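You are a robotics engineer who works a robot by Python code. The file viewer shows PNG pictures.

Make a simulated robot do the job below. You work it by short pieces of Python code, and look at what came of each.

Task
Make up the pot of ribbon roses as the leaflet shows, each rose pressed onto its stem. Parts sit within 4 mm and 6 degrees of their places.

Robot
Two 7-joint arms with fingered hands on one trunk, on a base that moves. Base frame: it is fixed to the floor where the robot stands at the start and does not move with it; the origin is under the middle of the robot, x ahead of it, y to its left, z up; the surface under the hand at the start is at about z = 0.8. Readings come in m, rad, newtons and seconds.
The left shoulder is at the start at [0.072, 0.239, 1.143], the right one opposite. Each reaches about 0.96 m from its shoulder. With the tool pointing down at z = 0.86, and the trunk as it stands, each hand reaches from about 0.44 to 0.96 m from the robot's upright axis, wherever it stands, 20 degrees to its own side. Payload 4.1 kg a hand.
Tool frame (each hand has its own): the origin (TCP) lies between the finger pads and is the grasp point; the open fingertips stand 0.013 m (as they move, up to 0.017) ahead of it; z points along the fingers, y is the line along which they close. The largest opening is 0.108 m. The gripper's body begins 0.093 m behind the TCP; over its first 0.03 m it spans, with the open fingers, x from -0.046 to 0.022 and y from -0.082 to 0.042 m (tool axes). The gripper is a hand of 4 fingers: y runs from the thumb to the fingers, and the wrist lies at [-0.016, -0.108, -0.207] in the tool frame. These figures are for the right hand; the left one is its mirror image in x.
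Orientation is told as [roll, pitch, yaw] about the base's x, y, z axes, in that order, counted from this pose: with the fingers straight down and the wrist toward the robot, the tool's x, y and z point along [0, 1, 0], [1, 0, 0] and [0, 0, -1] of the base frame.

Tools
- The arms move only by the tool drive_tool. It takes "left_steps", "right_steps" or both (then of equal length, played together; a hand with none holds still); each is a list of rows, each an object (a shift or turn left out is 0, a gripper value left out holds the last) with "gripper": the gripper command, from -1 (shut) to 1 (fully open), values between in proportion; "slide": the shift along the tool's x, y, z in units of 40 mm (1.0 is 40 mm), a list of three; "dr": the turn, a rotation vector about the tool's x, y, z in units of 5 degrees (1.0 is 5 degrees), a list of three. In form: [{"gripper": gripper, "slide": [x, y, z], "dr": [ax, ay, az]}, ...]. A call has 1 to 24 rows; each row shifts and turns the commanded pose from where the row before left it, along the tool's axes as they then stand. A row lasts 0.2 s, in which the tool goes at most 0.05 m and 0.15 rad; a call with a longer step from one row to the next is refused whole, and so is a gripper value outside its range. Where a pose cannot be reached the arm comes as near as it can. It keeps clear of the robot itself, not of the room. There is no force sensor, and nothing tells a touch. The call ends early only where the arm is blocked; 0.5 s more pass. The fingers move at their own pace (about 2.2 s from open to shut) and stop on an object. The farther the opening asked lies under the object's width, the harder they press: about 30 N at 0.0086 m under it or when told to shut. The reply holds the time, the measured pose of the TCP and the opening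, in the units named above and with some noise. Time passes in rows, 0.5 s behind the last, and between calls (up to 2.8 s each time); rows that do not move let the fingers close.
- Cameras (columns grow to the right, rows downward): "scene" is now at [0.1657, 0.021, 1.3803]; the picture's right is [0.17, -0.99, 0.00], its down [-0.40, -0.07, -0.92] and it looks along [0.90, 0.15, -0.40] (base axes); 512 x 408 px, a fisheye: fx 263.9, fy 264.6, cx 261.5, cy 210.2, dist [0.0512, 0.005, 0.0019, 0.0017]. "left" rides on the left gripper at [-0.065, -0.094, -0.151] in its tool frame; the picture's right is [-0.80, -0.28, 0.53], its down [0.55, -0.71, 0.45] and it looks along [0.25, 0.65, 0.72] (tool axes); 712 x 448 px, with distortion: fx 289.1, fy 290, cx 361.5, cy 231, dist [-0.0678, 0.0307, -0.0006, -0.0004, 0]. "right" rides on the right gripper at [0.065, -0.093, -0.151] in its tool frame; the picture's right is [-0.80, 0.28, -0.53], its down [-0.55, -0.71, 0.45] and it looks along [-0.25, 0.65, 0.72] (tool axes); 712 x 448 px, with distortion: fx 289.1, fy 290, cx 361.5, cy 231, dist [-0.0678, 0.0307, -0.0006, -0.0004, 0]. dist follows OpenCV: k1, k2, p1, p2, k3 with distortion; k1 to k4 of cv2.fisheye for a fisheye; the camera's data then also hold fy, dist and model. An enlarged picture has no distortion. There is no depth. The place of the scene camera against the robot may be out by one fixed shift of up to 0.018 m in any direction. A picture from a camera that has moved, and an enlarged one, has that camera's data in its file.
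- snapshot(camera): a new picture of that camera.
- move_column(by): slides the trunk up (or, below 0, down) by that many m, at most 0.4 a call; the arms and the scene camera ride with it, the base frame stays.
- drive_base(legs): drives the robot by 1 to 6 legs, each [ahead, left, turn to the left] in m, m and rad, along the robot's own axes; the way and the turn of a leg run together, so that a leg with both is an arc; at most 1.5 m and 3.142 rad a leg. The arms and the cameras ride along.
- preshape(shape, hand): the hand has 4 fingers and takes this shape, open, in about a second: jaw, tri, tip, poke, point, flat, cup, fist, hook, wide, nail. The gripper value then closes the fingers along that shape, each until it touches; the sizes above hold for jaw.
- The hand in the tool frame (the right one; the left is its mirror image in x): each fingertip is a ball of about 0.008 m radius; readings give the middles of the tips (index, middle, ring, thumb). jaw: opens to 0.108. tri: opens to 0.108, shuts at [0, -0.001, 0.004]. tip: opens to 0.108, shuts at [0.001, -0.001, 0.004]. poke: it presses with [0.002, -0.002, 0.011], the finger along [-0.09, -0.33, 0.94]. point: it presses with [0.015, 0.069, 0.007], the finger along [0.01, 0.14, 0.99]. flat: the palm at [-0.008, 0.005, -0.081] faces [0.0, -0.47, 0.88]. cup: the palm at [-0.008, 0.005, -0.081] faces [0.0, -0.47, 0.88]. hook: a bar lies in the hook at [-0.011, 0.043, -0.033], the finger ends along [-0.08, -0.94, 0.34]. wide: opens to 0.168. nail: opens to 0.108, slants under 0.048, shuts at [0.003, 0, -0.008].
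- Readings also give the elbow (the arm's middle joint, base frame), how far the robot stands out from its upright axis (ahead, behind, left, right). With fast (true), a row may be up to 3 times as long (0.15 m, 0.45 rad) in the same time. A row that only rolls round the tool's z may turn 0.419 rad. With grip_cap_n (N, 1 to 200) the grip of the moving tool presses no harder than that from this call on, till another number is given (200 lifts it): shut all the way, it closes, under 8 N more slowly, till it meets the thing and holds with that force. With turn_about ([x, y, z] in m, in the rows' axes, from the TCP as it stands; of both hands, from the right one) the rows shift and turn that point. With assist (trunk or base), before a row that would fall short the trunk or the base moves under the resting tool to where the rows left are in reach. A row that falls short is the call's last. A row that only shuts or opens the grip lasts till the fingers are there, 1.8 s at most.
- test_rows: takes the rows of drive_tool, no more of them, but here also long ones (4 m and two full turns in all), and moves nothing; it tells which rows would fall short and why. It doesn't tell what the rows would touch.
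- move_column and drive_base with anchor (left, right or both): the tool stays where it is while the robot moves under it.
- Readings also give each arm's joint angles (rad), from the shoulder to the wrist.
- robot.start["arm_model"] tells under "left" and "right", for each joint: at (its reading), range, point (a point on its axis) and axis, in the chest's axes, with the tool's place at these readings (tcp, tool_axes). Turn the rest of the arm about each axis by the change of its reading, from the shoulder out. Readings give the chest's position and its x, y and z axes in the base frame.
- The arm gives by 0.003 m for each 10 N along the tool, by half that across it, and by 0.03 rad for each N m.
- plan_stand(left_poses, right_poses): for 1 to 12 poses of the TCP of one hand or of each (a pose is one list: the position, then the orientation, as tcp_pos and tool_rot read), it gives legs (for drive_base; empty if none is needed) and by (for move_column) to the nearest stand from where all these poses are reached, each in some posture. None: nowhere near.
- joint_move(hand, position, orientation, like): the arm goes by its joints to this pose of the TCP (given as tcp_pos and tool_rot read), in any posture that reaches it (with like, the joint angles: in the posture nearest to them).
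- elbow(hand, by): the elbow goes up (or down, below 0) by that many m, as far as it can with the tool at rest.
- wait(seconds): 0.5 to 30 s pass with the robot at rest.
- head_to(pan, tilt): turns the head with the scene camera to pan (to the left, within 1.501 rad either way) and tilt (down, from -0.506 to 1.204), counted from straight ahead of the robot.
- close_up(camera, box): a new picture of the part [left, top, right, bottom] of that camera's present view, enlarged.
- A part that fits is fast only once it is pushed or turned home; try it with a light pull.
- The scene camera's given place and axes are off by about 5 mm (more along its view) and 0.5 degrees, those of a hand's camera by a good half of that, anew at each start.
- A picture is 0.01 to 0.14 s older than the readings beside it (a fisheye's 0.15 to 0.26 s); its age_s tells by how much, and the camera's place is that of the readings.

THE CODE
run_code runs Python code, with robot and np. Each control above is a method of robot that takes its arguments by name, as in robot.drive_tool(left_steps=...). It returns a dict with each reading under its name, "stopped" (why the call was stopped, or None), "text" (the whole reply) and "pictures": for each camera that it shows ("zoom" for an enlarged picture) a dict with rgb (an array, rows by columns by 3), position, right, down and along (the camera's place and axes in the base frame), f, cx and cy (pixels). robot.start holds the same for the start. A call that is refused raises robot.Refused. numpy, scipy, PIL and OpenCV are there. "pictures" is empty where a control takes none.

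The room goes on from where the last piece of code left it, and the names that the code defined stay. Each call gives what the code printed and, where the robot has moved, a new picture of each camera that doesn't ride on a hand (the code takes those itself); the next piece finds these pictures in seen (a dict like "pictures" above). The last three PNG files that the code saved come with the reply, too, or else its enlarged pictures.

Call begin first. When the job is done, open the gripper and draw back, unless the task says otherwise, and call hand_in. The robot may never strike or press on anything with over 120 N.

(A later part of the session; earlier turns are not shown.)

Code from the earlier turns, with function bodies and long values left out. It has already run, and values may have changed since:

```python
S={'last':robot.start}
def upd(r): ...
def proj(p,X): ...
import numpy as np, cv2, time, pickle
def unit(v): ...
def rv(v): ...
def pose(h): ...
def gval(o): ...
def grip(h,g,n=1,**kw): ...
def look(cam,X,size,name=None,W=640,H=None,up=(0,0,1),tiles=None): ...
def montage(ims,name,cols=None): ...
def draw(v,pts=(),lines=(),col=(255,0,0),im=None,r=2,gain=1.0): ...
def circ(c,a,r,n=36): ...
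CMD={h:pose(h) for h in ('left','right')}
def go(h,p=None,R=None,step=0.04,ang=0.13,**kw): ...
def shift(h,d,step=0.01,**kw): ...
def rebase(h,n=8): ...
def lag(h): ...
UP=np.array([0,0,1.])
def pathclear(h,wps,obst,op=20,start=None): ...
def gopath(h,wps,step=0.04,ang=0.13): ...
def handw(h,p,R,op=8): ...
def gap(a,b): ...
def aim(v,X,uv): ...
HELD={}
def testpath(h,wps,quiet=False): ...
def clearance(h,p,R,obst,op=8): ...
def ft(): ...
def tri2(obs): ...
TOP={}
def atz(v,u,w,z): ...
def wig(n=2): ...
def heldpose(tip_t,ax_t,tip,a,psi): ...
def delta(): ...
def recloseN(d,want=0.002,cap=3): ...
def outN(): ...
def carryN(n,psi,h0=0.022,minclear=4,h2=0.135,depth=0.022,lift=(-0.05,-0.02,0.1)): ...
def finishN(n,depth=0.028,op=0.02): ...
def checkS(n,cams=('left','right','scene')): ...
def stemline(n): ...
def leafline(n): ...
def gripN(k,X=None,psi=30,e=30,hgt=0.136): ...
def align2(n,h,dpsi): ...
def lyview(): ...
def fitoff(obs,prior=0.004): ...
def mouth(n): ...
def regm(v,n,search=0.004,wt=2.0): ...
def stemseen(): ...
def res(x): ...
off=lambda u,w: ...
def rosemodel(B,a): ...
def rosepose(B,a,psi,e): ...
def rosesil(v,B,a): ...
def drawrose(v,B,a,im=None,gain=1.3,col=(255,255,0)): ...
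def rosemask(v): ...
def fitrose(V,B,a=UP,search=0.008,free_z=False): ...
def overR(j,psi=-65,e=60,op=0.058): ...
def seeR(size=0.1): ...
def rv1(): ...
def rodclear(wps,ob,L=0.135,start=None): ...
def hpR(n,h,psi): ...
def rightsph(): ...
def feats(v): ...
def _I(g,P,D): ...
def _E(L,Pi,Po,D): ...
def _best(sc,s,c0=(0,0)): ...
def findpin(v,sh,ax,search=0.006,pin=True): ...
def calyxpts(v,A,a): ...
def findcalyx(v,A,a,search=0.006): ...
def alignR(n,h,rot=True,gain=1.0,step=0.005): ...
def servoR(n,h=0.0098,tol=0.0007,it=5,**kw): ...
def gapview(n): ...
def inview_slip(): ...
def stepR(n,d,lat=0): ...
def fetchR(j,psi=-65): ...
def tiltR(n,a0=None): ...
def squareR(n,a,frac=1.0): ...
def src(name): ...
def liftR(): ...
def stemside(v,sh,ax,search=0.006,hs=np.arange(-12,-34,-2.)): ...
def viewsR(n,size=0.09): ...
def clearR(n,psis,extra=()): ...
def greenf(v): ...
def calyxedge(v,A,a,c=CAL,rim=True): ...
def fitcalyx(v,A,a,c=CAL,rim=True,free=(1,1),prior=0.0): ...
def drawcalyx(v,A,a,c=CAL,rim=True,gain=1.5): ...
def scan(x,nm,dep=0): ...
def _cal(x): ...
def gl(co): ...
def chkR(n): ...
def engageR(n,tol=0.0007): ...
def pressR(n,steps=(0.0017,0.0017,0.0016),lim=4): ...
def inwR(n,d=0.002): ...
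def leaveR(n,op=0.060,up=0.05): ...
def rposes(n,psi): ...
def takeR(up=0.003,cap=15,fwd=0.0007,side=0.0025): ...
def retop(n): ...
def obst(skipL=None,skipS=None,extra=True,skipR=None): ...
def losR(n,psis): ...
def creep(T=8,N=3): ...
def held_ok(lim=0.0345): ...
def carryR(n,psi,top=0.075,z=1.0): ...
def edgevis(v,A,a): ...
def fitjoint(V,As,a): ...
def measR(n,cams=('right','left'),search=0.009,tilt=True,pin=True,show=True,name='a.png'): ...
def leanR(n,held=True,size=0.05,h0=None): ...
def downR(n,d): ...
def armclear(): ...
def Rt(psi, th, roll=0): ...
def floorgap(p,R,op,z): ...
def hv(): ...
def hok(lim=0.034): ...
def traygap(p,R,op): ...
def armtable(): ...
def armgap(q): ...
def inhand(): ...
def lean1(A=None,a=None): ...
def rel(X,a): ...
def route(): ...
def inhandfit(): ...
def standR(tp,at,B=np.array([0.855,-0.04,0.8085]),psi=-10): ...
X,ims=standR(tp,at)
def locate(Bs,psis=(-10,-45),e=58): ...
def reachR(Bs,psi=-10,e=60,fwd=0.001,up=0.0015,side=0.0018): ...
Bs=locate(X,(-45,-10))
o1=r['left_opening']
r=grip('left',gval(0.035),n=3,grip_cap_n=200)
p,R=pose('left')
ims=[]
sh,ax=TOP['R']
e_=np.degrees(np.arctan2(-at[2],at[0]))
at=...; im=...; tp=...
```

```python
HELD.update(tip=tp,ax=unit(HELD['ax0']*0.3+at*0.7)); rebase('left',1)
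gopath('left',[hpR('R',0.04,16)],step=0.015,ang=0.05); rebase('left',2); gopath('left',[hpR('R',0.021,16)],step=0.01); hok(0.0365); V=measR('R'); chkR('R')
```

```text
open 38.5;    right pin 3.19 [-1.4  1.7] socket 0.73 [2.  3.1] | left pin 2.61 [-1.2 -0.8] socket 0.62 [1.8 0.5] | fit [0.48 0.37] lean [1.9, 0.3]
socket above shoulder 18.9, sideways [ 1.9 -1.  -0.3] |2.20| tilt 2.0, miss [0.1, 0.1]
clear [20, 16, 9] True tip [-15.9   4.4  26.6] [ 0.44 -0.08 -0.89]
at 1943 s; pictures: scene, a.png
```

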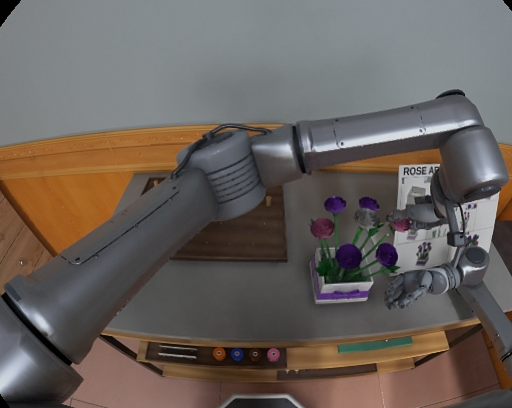

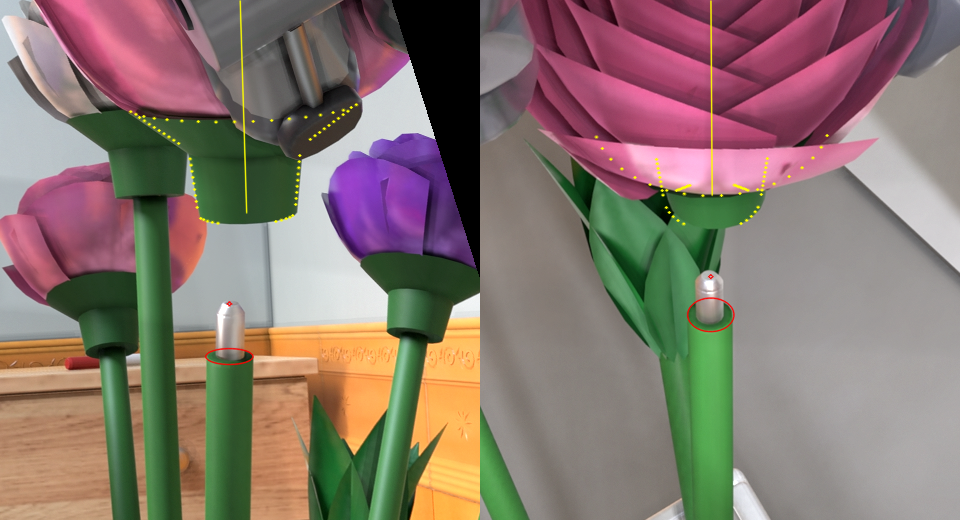

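```python
alignR('R',0.013); measR('R',show=False)
ok=servoR('R',h=0.0088,tol=0.0006,it=5); print(ok); hok(0.0365); chkR('R')
vv=[look(cm,sh+ax*0.006,0.03,W=480,H=520,up=ax) for cm in ('right','left')]
montage(HELD['ims']+[draw(v,[],gain=1.7) for v in vv],'a.png')
```

```text
right pin 3.19 [-1.4  1.7] socket 0.68 [ 0.1 -0.4] | left pin 2.61 [-1.1 -0.6] socket 0.91 [ 0.8 -0.2] | fit [0.54 0.38] lean [-0.0, 0.1]
socket above shoulder 12.7, sideways [-0.1 -0.3 -0.1] |0.29| tilt 0.1, miss [0.1, 0.1]
   right pin 3.19 [-1.4  1.7] socket 0.64 [ 0.5 -0.5] | left pin 2.26 [-2.5 -1.3] socket 0.95 [ 0.5 -0.8] | fit [0.47 0.38] lean [0.1, 0.3]
socket above shoulder 9.4, sideways [-0.3 -1.2 -0.4] |1.32| tilt 0.4, miss [0.0, 0.0]
   right pin 3.21 [-1.4  1.8] socket 0.62 [ 0.8 -0.5] | left pin 1.96 [-7.7 -7.7] socket 0.85 [5.  6.3] | fit [0.42 0.37] lean [-1.0, -0.3]
socket above shoulder 6.1, sideways [-3.7 -2.2 -0.8] |4.35| tilt 1.2, miss [4.1, 4.1]
   right pin 3.19 [-1.4  1.5] socket 0.70 [ 3.2 -2.4] | left pin 2.74 [-1.6 -1.2] socket 0.46 [0.4 4.1] | fit [0.53 0.05] lean [2.6, 1.0]
socket above shoulder 8.8, sideways [1.1 1.8 0.7] |2.26| tilt 3.1, miss [3.9, 3.9]
   right pin 3.20 [-1.4  1.7] socket 0.67 [ 3.6 -1.7] | left pin 2.60 [-1.1  0.6] socket nan [-11.3 -11.3] | fit [0.55 0.  ] lean [-0.6, 0.3]
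socket above shoulder 11.0, sideways [7.6 9.6 3.4] |12.67| tilt 0.6, miss [4.2, 4.2]
   right pin 2.73 [-1.4  1.9] socket 0.51 [-4.3  2.5] | left pin 2.56 [ 0.4 -2.2] socket nan [-11.3 -11.3] | fit [0.33 0.02] lean [-0.4, 3.3]
socket above shoulder 9.1, sideways [6.7 8.6 3.1] |11.29| tilt 3.3, miss [9.7, 9.7]
False
open 37.5; clear [34, 26, 25] True tip [ -3.6 -10.3  31.6] [ 0.44 -0.18 -0.88]
at 1949 s; pictures: scene, a.png
```

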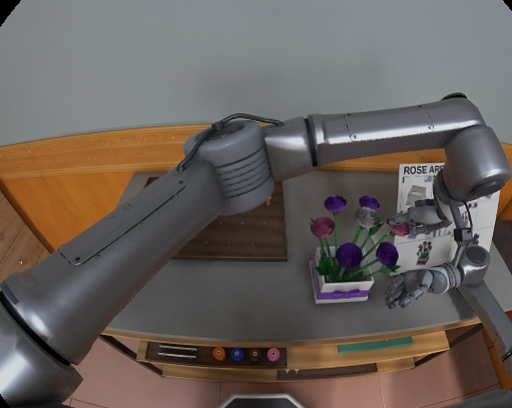

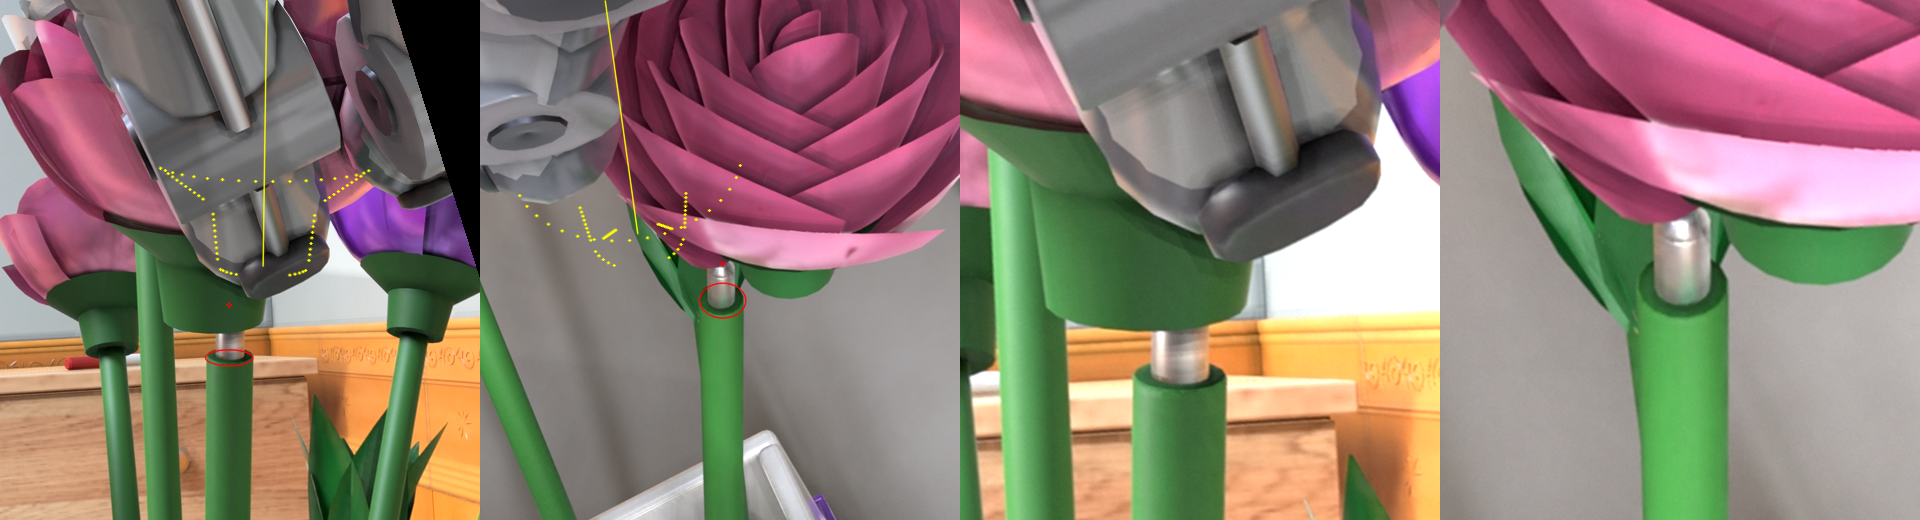

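```python
shift('left',ax*0.012,step=0.004)
HELD.update(tip=np.array([-0.0159,0.0044,0.0266]),ax=unit(np.array([0.44,-0.08,-0.89])))
gopath('left',[hpR('R',0.016,16)],step=0.005,ang=0.04); measR('R'); chkR('R'); hok(0.0365)
```

```text
right pin 3.19 [-1.4  1.7] socket 0.76 [1.4 2.7] | left pin 3.11 [-1.2 -1.3] socket 0.95 [2.6 0.7] | fit [0.58 0.29] lean [2.9, 7.6]
socket above shoulder 11.6, sideways [1.9 0.2 0.1] |1.89| tilt 9.1, miss [0.3, 0.3]
clear [28, 24, 17] True tip [-16.5   5.3  30.6] [ 0.43 -0.24 -0.87]
open 34.4; Traceback (most recent call last):
  File "code385", line 3, in <module>
    gopath('left',[hpR('R',0.016,16)],step=0.005,ang=0.04); measR('R'); chkR('R'); hok(0.0365)
                                                                                   ~~~^^^^^^^^
  File "code357", line 1, in hok
    def hok(lim=0.034): held_ok(lim)
                        ~~~~~~~^^^^^
  File "code330", line 3, in held_ok
    if o<lim: raise RuntimeError('grip is closing')
              ^^^^^^^^^^^^^^^^^^^^^^^^^^^^^^^^^^^^^
RuntimeError: grip is closing
at 1951 s; pictures: scene, a.png
```

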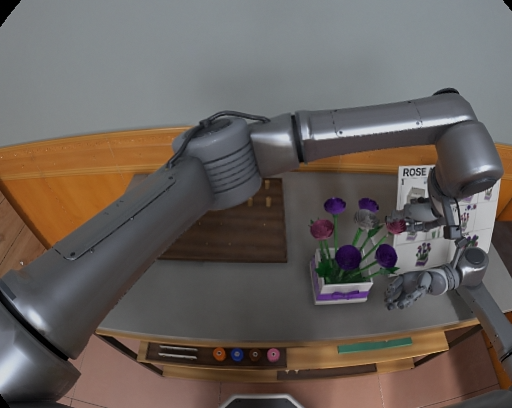

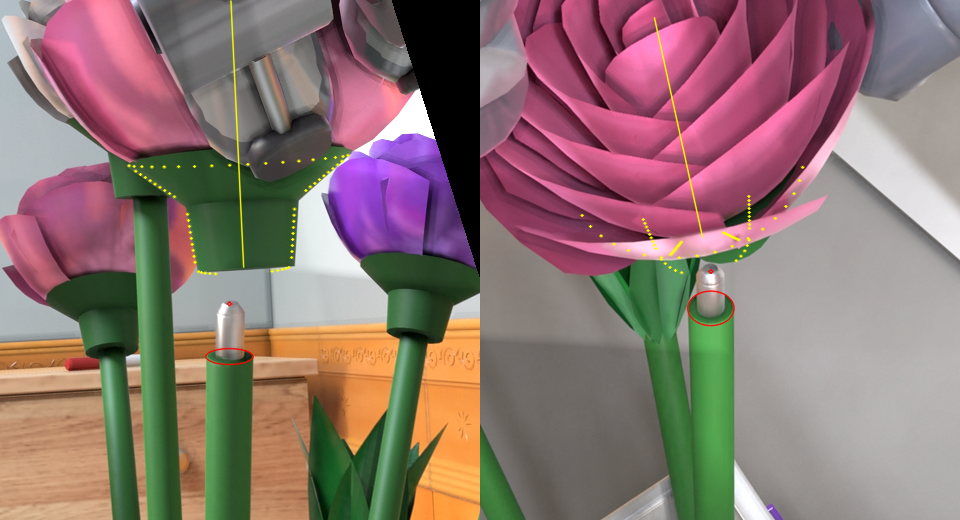

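```python
print(ft(),S['last']['left_opening'])
vR=look('right',sh+ax*0.018,0.075,W=640,H=640,up=ax); vL=look('left',sh+ax*0.02,0.085,W=640,H=640,up=ax); vS=look('scene',sh+ax*0.025,0.1,W=640,H=640,up=ax)
montage([draw(v,[sh+ax*0.007],gain=1.4) for v in (vR,vL,vS)],'a.png')
```

```text
[[-9.8, 24.6, 3.9], [9.1, 24.5, 4.8], [1.5, -26.1, 2.6]] 0.0344
at 1951 s; pictures: a.png
```

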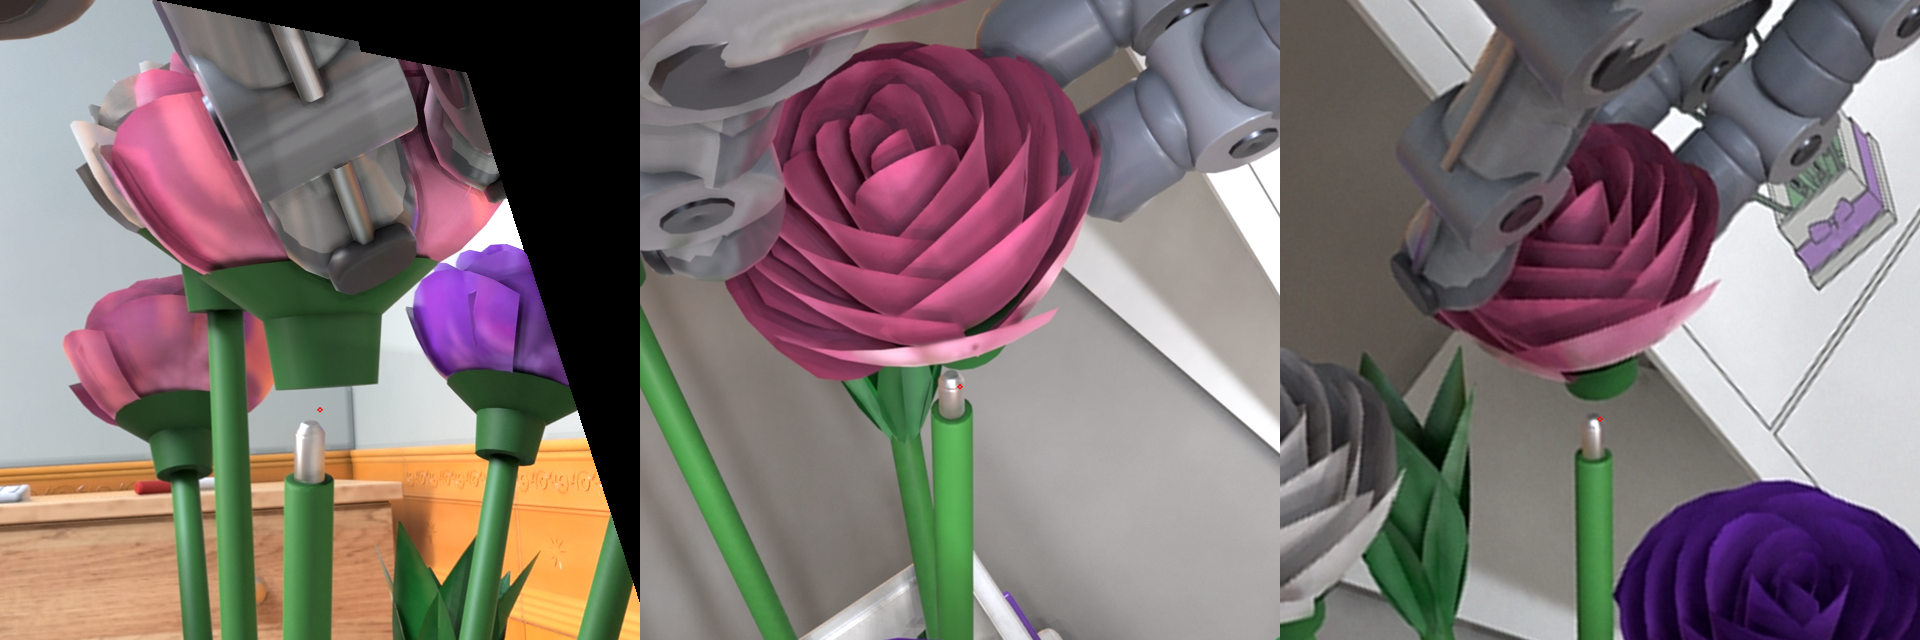

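```python
def meas3(n,A,a,cams=('right','scene'),pin=True,tilt=True):
    sh,ax=TOP[n]; V=[]; As=[]; txt=[]
    for cm in cams:
        v=look(cm,sh+ax*0.003,0.05,W=500,H=600,up=ax)
        if pin: uv,q,d=findpin(v,sh,ax,0.004,True)
        else: o,s,q=stemside(v,sh,ax,0.005,hs=np.arange(-4,-14,-1.)); uv=proj(v,sh+s*o+ax*PINH.get(cm,0))[0]; d=np.array([-o*1e3])
        v=aim(v,sh,uv); V.append(v); As.append(A); txt.append('%s pin %.2f %s'%(cm,q,d.round(1)))
        if pin: PINH[cm]=-d[1]*1e-3/np.sqrt(1-(ax@v['along'])**2)
    As,a2,q=fitjoint(V,As,a); As,a2,q=fitjoint(V,As,a2); X,e=tri2([(v,*proj(v,x)[0]) for v,x in zip(V,As)]); h=(X-sh)@ax
    print(' | '.join(txt),'| fit',np.round(q,2),'h %.1f'%(h*1e3),'lat',((X-sh-h*ax)*1e3).round(1),'miss',e,'axis',a2.round(2),'tilt %.1f'%np.degrees(np.arccos(a2@ax)))
    return X,a2,[draw(v,[sh+ax*0.007],[circ(sh,ax,0.003)],im=drawcalyx(v,x,a2,gain=1.5)) for v,x in zip(V,As)]
PINH={}
Pt,e=tri2([(vR,311,421),(vS,314,416)]); Sk,e2=tri2([(vR,327,387),(vS,322,380)]); print(Pt,e,Sk,e2,(Sk-Pt)*1e3)
X,a2,ims=meas3('R',sh+ax*0.007+Sk-Pt,unit(np.array([-0.03,-0.02,1.])))
montage(ims,'a.png')
```

```text
[ 0.7008 -0.3101  0.997 ] [1.3, 1.3] [ 0.7019 -0.3147  1.0007] [1.1, 1.1] [ 1.028  -4.5693  3.6529]
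right pin 3.21 [-1.3  1.6] | scene pin 2.99 [-1.  -0.4] | fit [0.76 0.49] h 12.5 lat [ 1.3 -3.5 -1.2] miss [0.1, 0.1] axis [-0.01 -0.04  1.  ] tilt 16.7
at 1951 s; pictures: a.png
```

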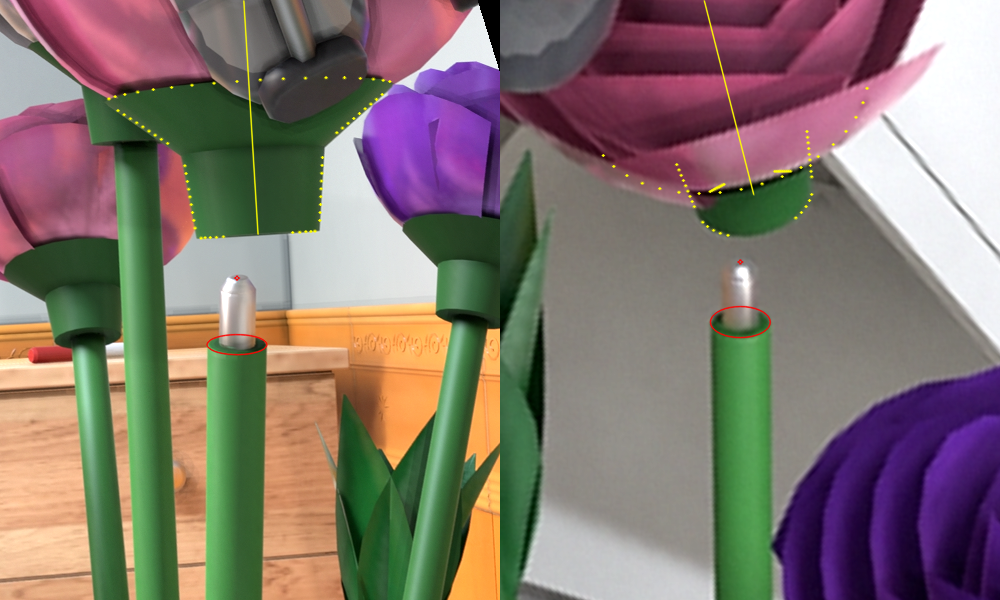

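```python
d=sh+ax*0.0088-X; shift('left',d,step=0.002); print(S['last']['left_opening'])
X,a2,ims=meas3('R',X+d,a2,pin=False); montage(ims+[draw(look('left',sh+ax*0.015,0.07,W=500,H=600,up=ax),[],gain=1.4)],'a.png')
```

```text
0.0341
right pin 0.92 [-1.5] | scene pin 0.95 [-0.8] | fit [0.7  0.47] h 8.7 lat [0.7 1.3 0.5] miss [0.2, 0.2] axis [-0.02 -0.06  1.  ] tilt 16.0
at 1952 s; pictures: scene, a.png
```

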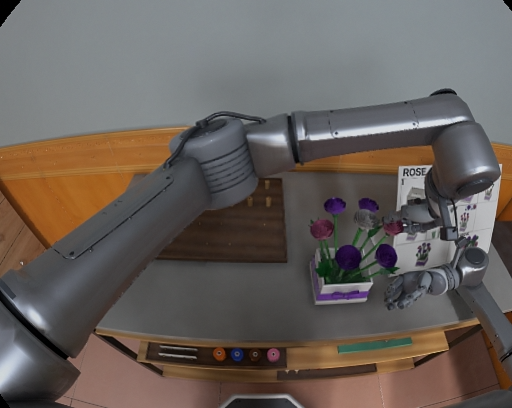

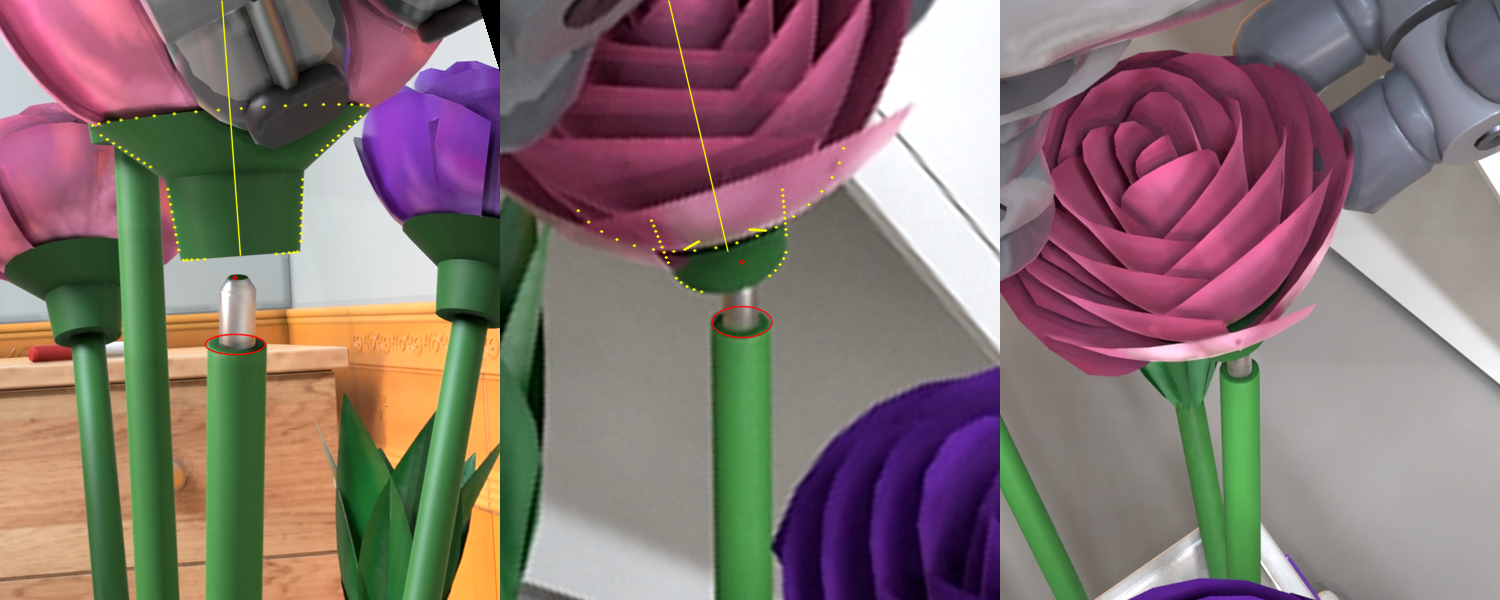

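```python
d=(sh+ax*0.0079-X); d=d-(d-(d@ax)*ax)*0.15; shift('left',d,step=0.002); print(S['last']['left_opening'])
X,a2,ims=meas3('R',X+d,a2,pin=False); montage(ims,'a.png')
```

```text
0.0338
right pin 0.92 [-1.4] | scene pin 0.95 [-1.] | fit [0.72 0.46] h 7.8 lat [-0.2  0.6  0.2] miss [0.2, 0.2] axis [-0.03 -0.05  1.  ] tilt 16.3
at 1953 s; pictures: scene, a.png
```

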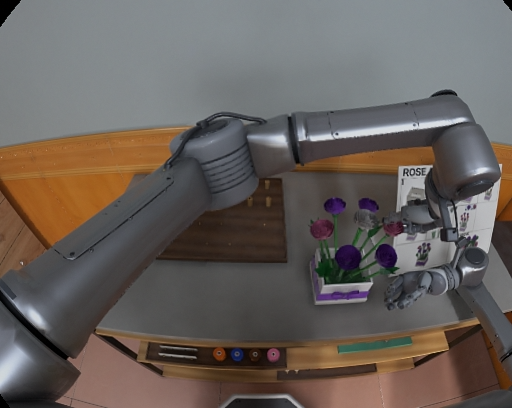

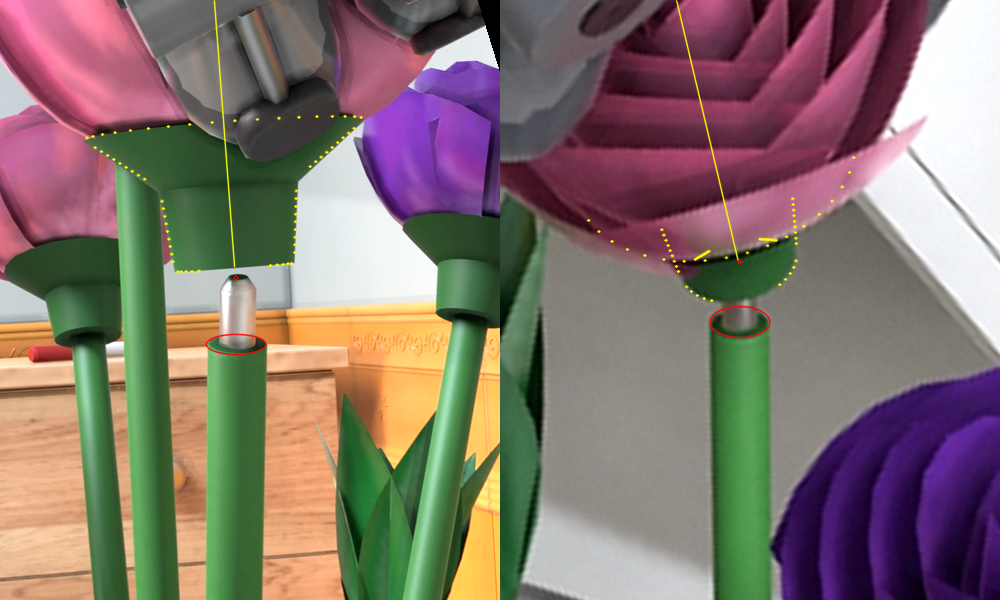

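```python
d=-unit(ax+a2)*0.0026; shift('left',d,step=0.0013); print(S['last']['left_opening'],lag('left'))
X,a2,ims=meas3('R',X+d,a2,pin=False); montage(ims,'a.png')
```

```text
0.0338 [ 2.1 -0.1 -0.1]
right pin 0.92 [-1.2] | scene pin 0.95 [-0.9] | fit [0.72 0.44] h 5.5 lat [ 0.3 -0.6 -0.2] miss [0.1, 0.1] axis [-0.02 -0.05  1.  ] tilt 16.2
at 1954 s; pictures: scene, a.png
```

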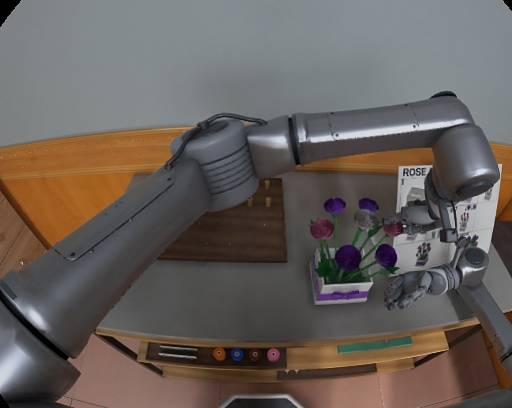

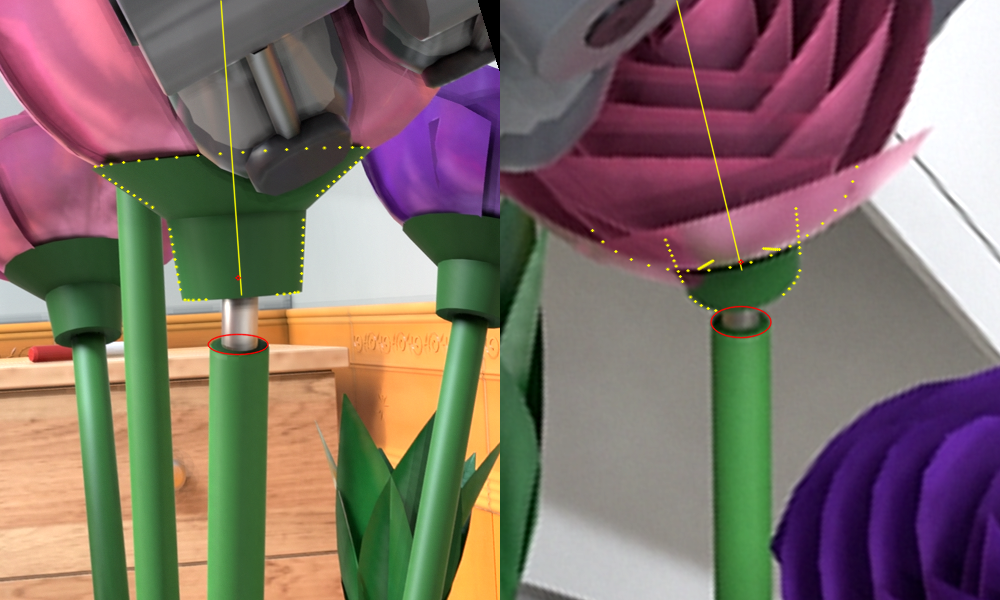

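```python
d=-ax*0.0015; shift('left',d,step=0.0015); print(S['last']['left_opening'],lag('left'))
X,a2,ims=meas3('R',X+d,a2,pin=False); montage(ims,'a.png')
ob=np.r_[obst(),rightsph()]; ob=ob[np.linalg.norm(np.cross(ob[:,:3]-sh,ax),axis=1)>0.004]
pc,Rc=CMD['left']; pm,Rm=pose('left'); c=X+a2*0.002+(pc-pm)
for f in (0,0.3,0.5,0.75,1):
    Q=rv(np.cross(a2,ax)*f); g=(c+Q@(pc-c)-ax*0.004,Q@Rc); print(f,round(gap(handw('left',*g,36),ob)*1e3),round(gap(handw('left',*g,56),ob)*1e3),round(clearance('left',*g,ob,56)*1e3),testpath('left',[g],quiet=True))
```

```text
0.0338 [1.9 0.3 0.7]
right pin 0.93 [-1.2] | scene pin 0.95 [-0.7] | fit [0.75 0.45] h 4.5 lat [ 0.4 -0.9 -0.3] miss [0.4, 0.4] axis [-0.02 -0.06  1.  ] tilt 15.9
0 16 8 8 True
0.3 20 11 11 True
0.5 22 14 14 True
0.75 25 17 17 True
1 28 20 20 True
at 1955 s; pictures: scene, a.png
```

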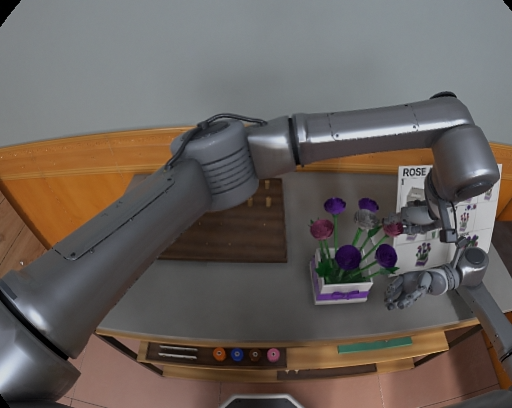

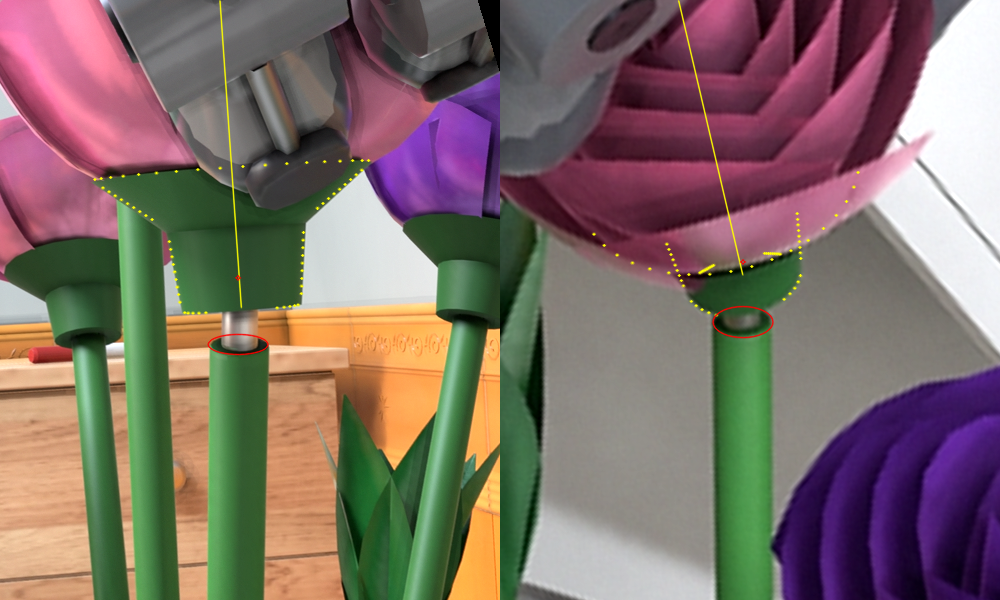

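```python
def turnR(X,a,f,dn,lat=np.zeros(3)):
    pc,Rc=CMD['left']; c=X+a*0.002+np.array([-0.001,0.0,0]); Q=rv(np.cross(a,ax)*f); go('left',c+Q@(pc-c)-ax*dn+lat,Q@Rc,step=0.002,ang=0.03); print(S['last']['left_opening'],lag('left')); return X-ax*dn,Q@a
X,a2=turnR(X,a2,0.5,0.0013,np.array([0,0.001,0.0003]))
X,a2,ims=meas3('R',X,a2,pin=False); montage(ims,'a.png')
```

```text
0.0337 [0.9 0.3 0.8]
right pin 0.93 [-1.5] | scene pin 0.98 [-0.4] | fit [0.6 0.5] h 2.3 lat [-0.2  1.1  0.4] miss [1.2, 1.2] axis [-0.07 -0.18  0.98] tilt 9.3
at 1956 s; pictures: scene, a.png
```

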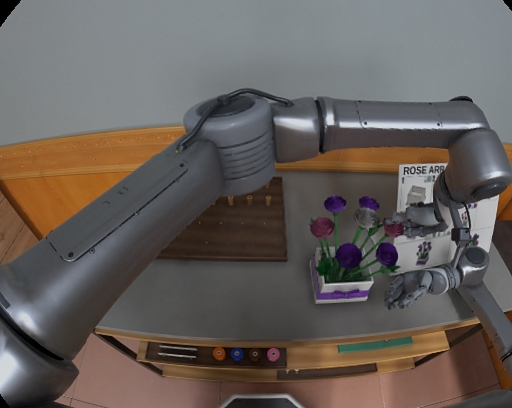

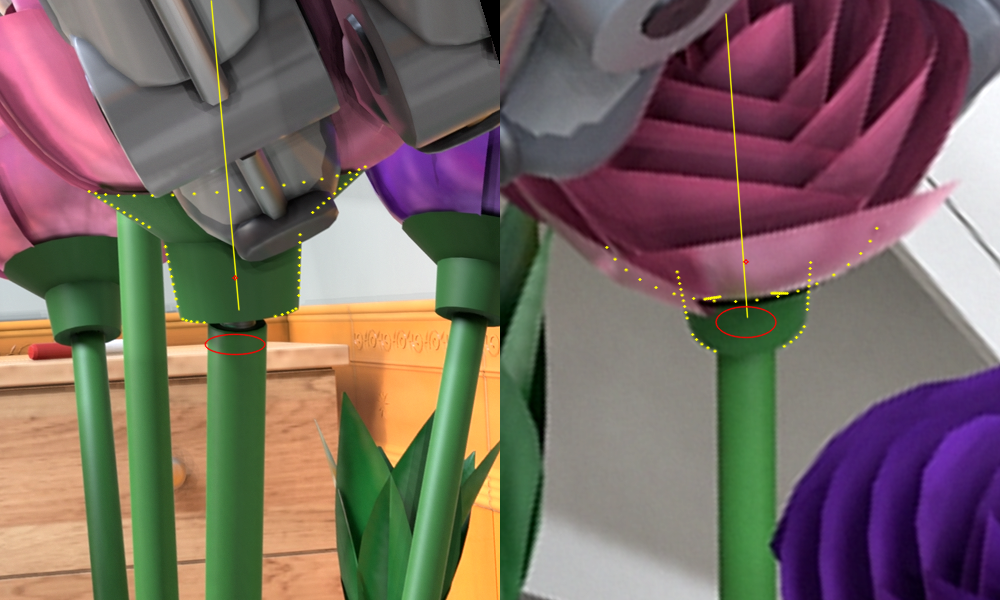

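```python
print({k:S['last'][k] for k in S['last'] if 'trunk' in k or 'chest' in k},S['last']['left_joint angles'])
X,a2,ims=meas3('R',X,a2,pin=False); vL=look('left',sh+ax*0.003,0.05,W=500,H=600,up=ax)
montage(ims+[draw(vL,[sh+ax*0.007],[circ(sh,ax,0.003)],gain=1.5)],'a.png')
```

```text
{'trunk travel left (down, up)': [-0.719, 0.221], 'chest position': [0.2324, 0.0267, 1.2106], 'chest axes': [[0.9528, 0.3037, -0.0031], [-0.3036, 0.9528, 0.0034], [0.004, -0.0023, 1.0]]} [1.728, -0.127, -1.134, 1.159, -2.04, 1.576, 2.995]
right pin 0.94 [-1.5] | scene pin 0.98 [-0.4] | fit [0.61 0.5 ] h 2.3 lat [-0.2  1.1  0.4] miss [1.2, 1.2] axis [-0.07 -0.17  0.98] tilt 9.6
at 1956 s; pictures: a.png
```

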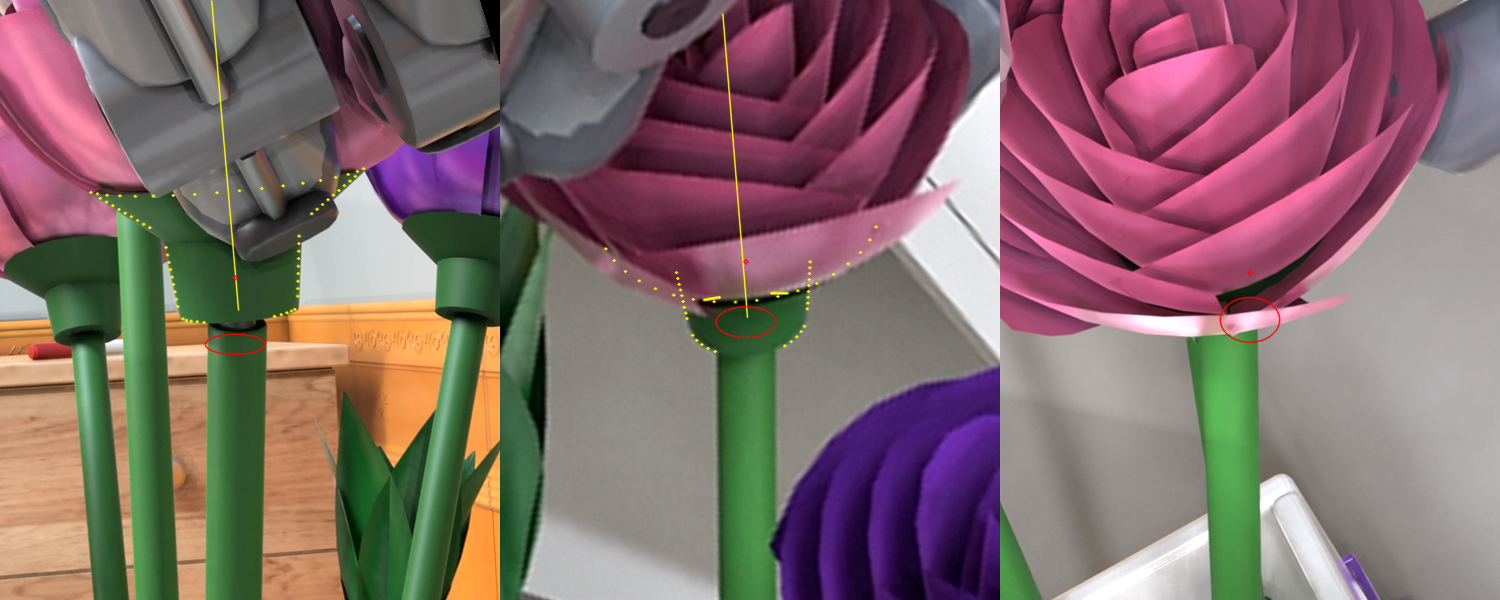

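```python
r=upd(robot.wait(seconds=1.0)); print(r['left_opening'],lag('left'),r['left_joint angles'])
X,a2,ims=meas3('R',X,a2,pin=False); vL=look('left',sh+ax*0.003,0.05,W=500,H=600,up=ax)
montage(ims+[draw(vL,[sh+ax*0.007],[circ(sh,ax,0.003)],gain=1.5)],'a.png')
```

```text
0.0337 [ 0.9  1.4 -0. ] [1.726, -0.127, -1.134, 1.157, -2.042, 1.574, 2.995]
right pin 0.94 [-1.2] | scene pin 0.98 [-1.6] | fit [0.6 0.5] h 2.4 lat [0.2 0.  0. ] miss [0.2, 0.2] axis [-0.06 -0.17  0.98] tilt 9.9
at 1957 s; pictures: scene, a.png
```

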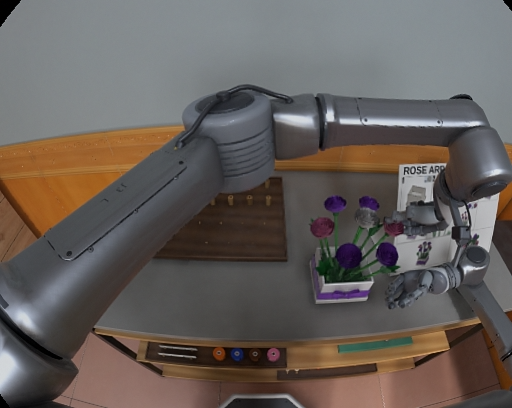

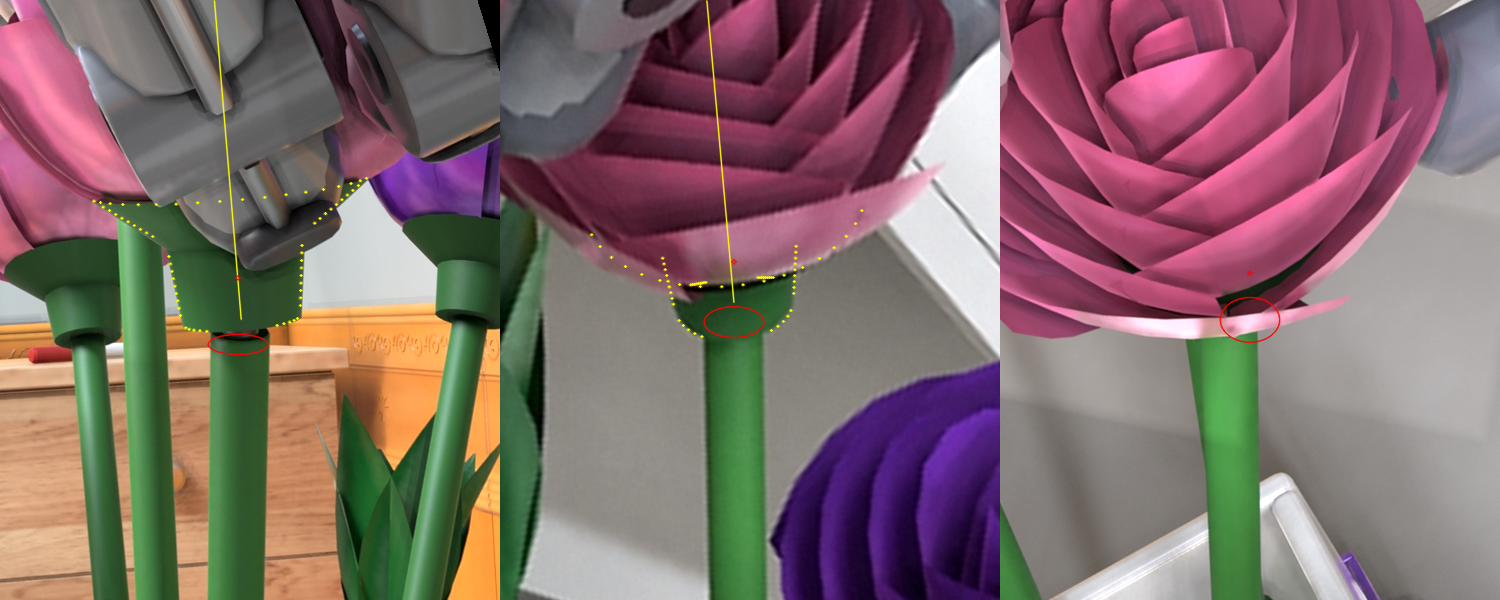

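```python
X,a2=turnR(X,a2,0.7,0.0015); r=upd(robot.wait(seconds=0.6))
X,a2,ims=meas3('R',X,a2,pin=False); print(r['left_joint angles']); montage(ims,'a.png')
```

```text
0.0337 [0. 1. 1.]
right pin 0.93 [-0.5] | scene pin 0.95 [-1.4] | fit [0.39 0.65] h 1.6 lat [0.5 0.2 0.1] miss [0.1, 0.1] axis [-0.04 -0.29  0.96] tilt 3.0
[1.836, -0.185, -1.253, 0.984, -1.873, 1.548, 2.927]
at 1959 s; pictures: scene, a.png
```

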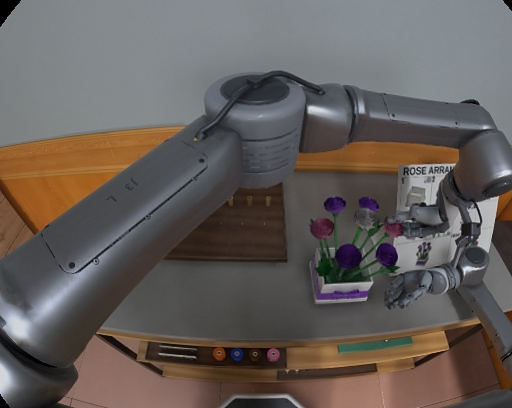

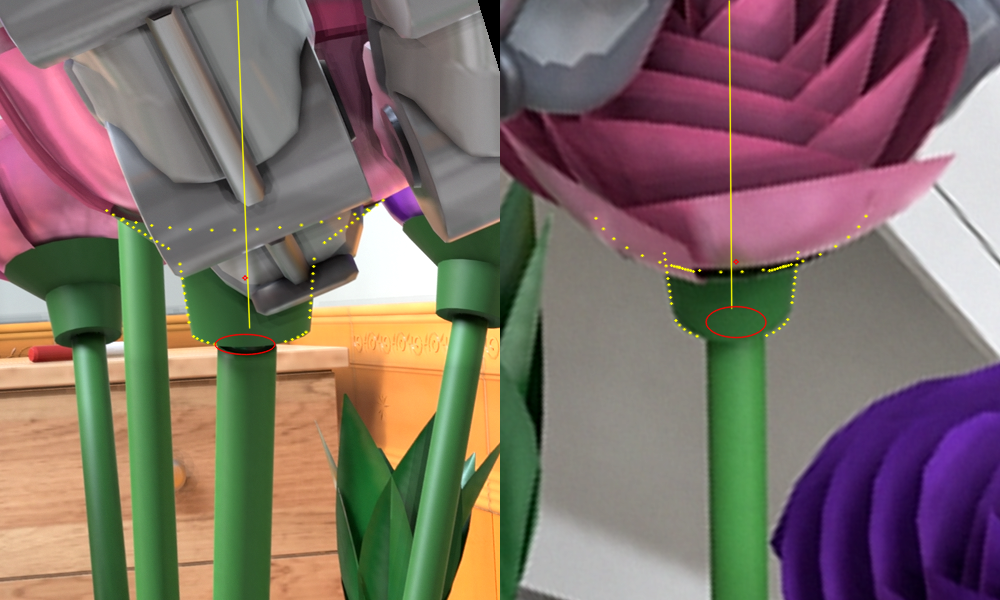

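```python
shift('left',-ax*0.001,step=0.001); grip('left',gval(0.044),n=3); grip('left',gval(0.058),n=2); r=upd(robot.wait(seconds=0.5))
X,a2,ims=meas3('R',sh+ax*0.0008,unit(ax+np.array([0,-0.14,-0.05])),pin=False)
V=[look(cm,sh+ax*0.015,0.09,W=500,H=600,up=ax) for cm in ('right','scene','left')]
montage(ims,'a.png'); montage([drawrose(v,X,a2) for v in V],'b.png')
```

```text
right pin 0.84 [-1.1] | scene pin 0.95 [-1.] | fit [0.39 0.74] h -0.0 lat [ 0.2 -0.3 -0.1] miss [0.0, 0.0] axis [ 0.01 -0.36  0.93] tilt 2.5
at 1963 s; pictures: scene, a.png, b.png
```

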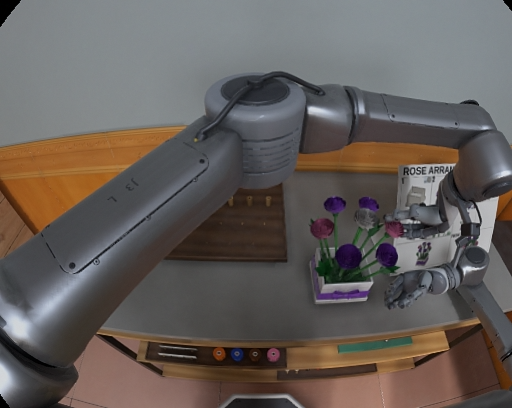

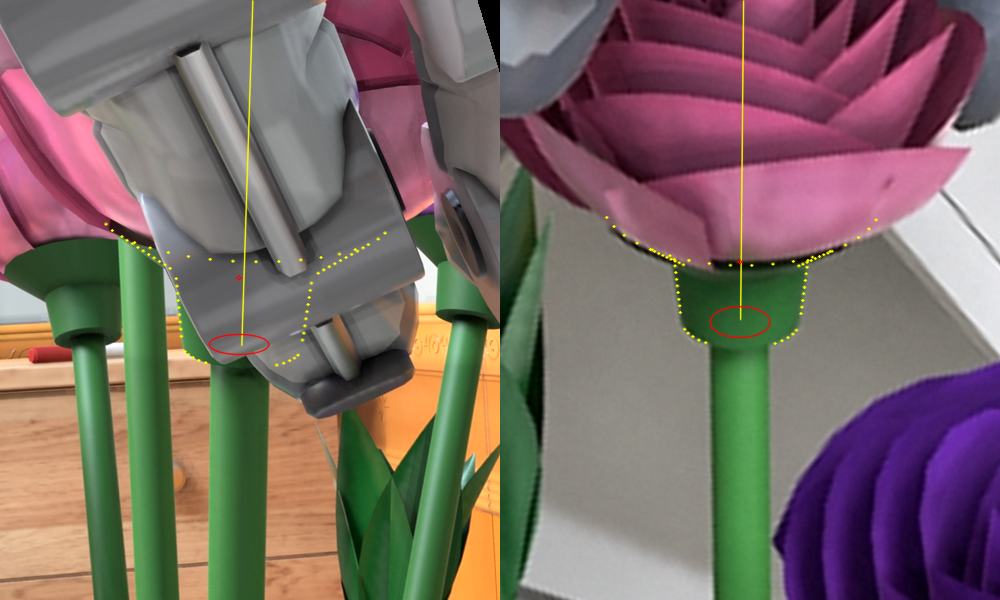

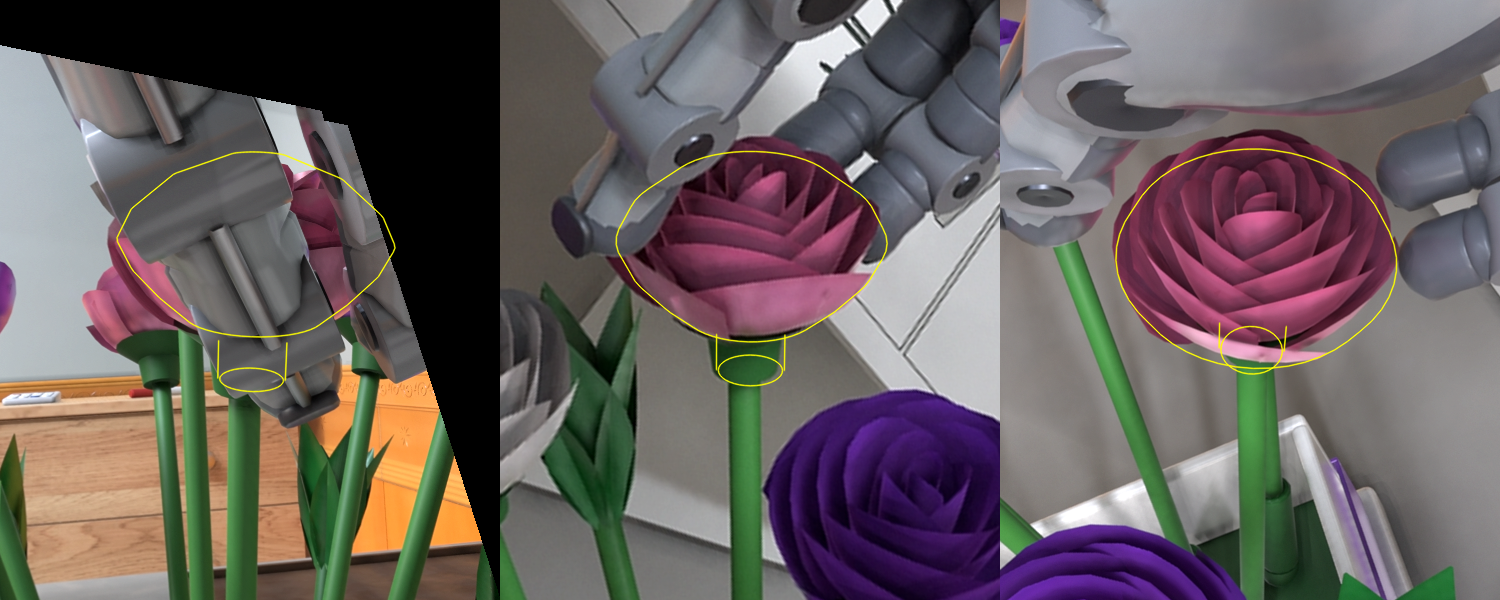

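```python
own=rosemodel(sh,ax); pc,Rc=CMD['left']
for psi in (12,16,20):
    pg,Rg=rosepose(sh,ax,psi,58); pg=pg+ax*0.003+unit(Rg[:,2]-(Rg[:,2]@ax)*ax)*0.001-Rg[:,1]*0.001
    w=[(pc+ax*0.03,Rc),(pg+ax*0.03,Rg),(pg,Rg)]
    print(psi,'others',pathclear('left',w,ob,58),'own',[round(gap(handw('left',pc+ax*h,Rc,58),own)*1e3) for h in (0,0.005,0.01,0.02,0.03)],pathclear('left',w,own,58),'closed',round(gap(handw('left',pg-ax*0.005,Rg,38),ob)*1e3),testpath('left',w+[(pg-ax*0.006,Rg)],quiet=True))
```

```text
12 others [22, 23, 11] own [6, 4, 3, 5, 11] [3, 12, 4] closed 17 True
16 others [22, 24, 13] own [6, 4, 3, 5, 11] [3, 12, 5] closed 19 True
20 others [22, 25, 15] own [6, 4, 3, 5, 11] [3, 11, 4] closed 19 True
at 1963 s; pictures: scene
```

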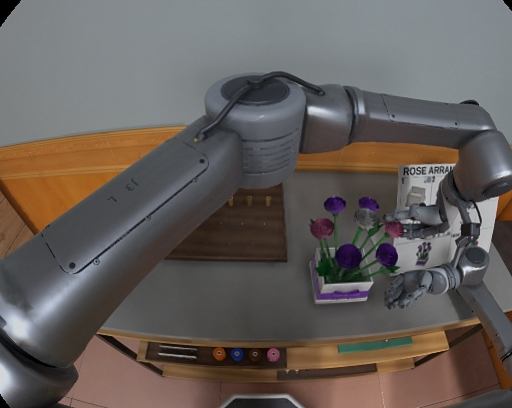

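```python
grip('left',gval(0.064),n=2)
pg,Rg=rosepose(sh,ax,17,58); pg=pg+ax*0.003+unit(Rg[:,2]-(Rg[:,2]@ax)*ax)*0.001-Rg[:,1]*0.001
gopath('left',[(pc+ax*0.032,Rc),(pg+ax*0.032,Rg)],step=0.006,ang=0.05); grip('left',gval(0.058),n=2); rebase('left',2); print(S['last']['left_joint angles'])
X,a2,ims=meas3('R',sh+ax*0.0003,ax,pin=False)
v=look('left',sh+ax*0.012,0.08,W=500,H=600,up=ax); o,s,q=stemside(v,sh,ax); print(o); v=aim(v,sh,proj(v,sh+s*o)[0])
montage(ims+[drawrose(v,X,a2)],'a.png')
```

```text
[1.44, -0.229, -0.819, 1.401, -2.653, 1.819, 3.021]
right pin 0.96 [-1.2] | scene pin 0.99 [-1.] | fit [1.14 0.74] h 0.1 lat [ 0.2 -0.4 -0.1] miss [0.0, 0.0] axis [ 0.   -0.36  0.93] tilt 1.9
0.0005999999999999426
at 1968 s; pictures: scene, a.png
```

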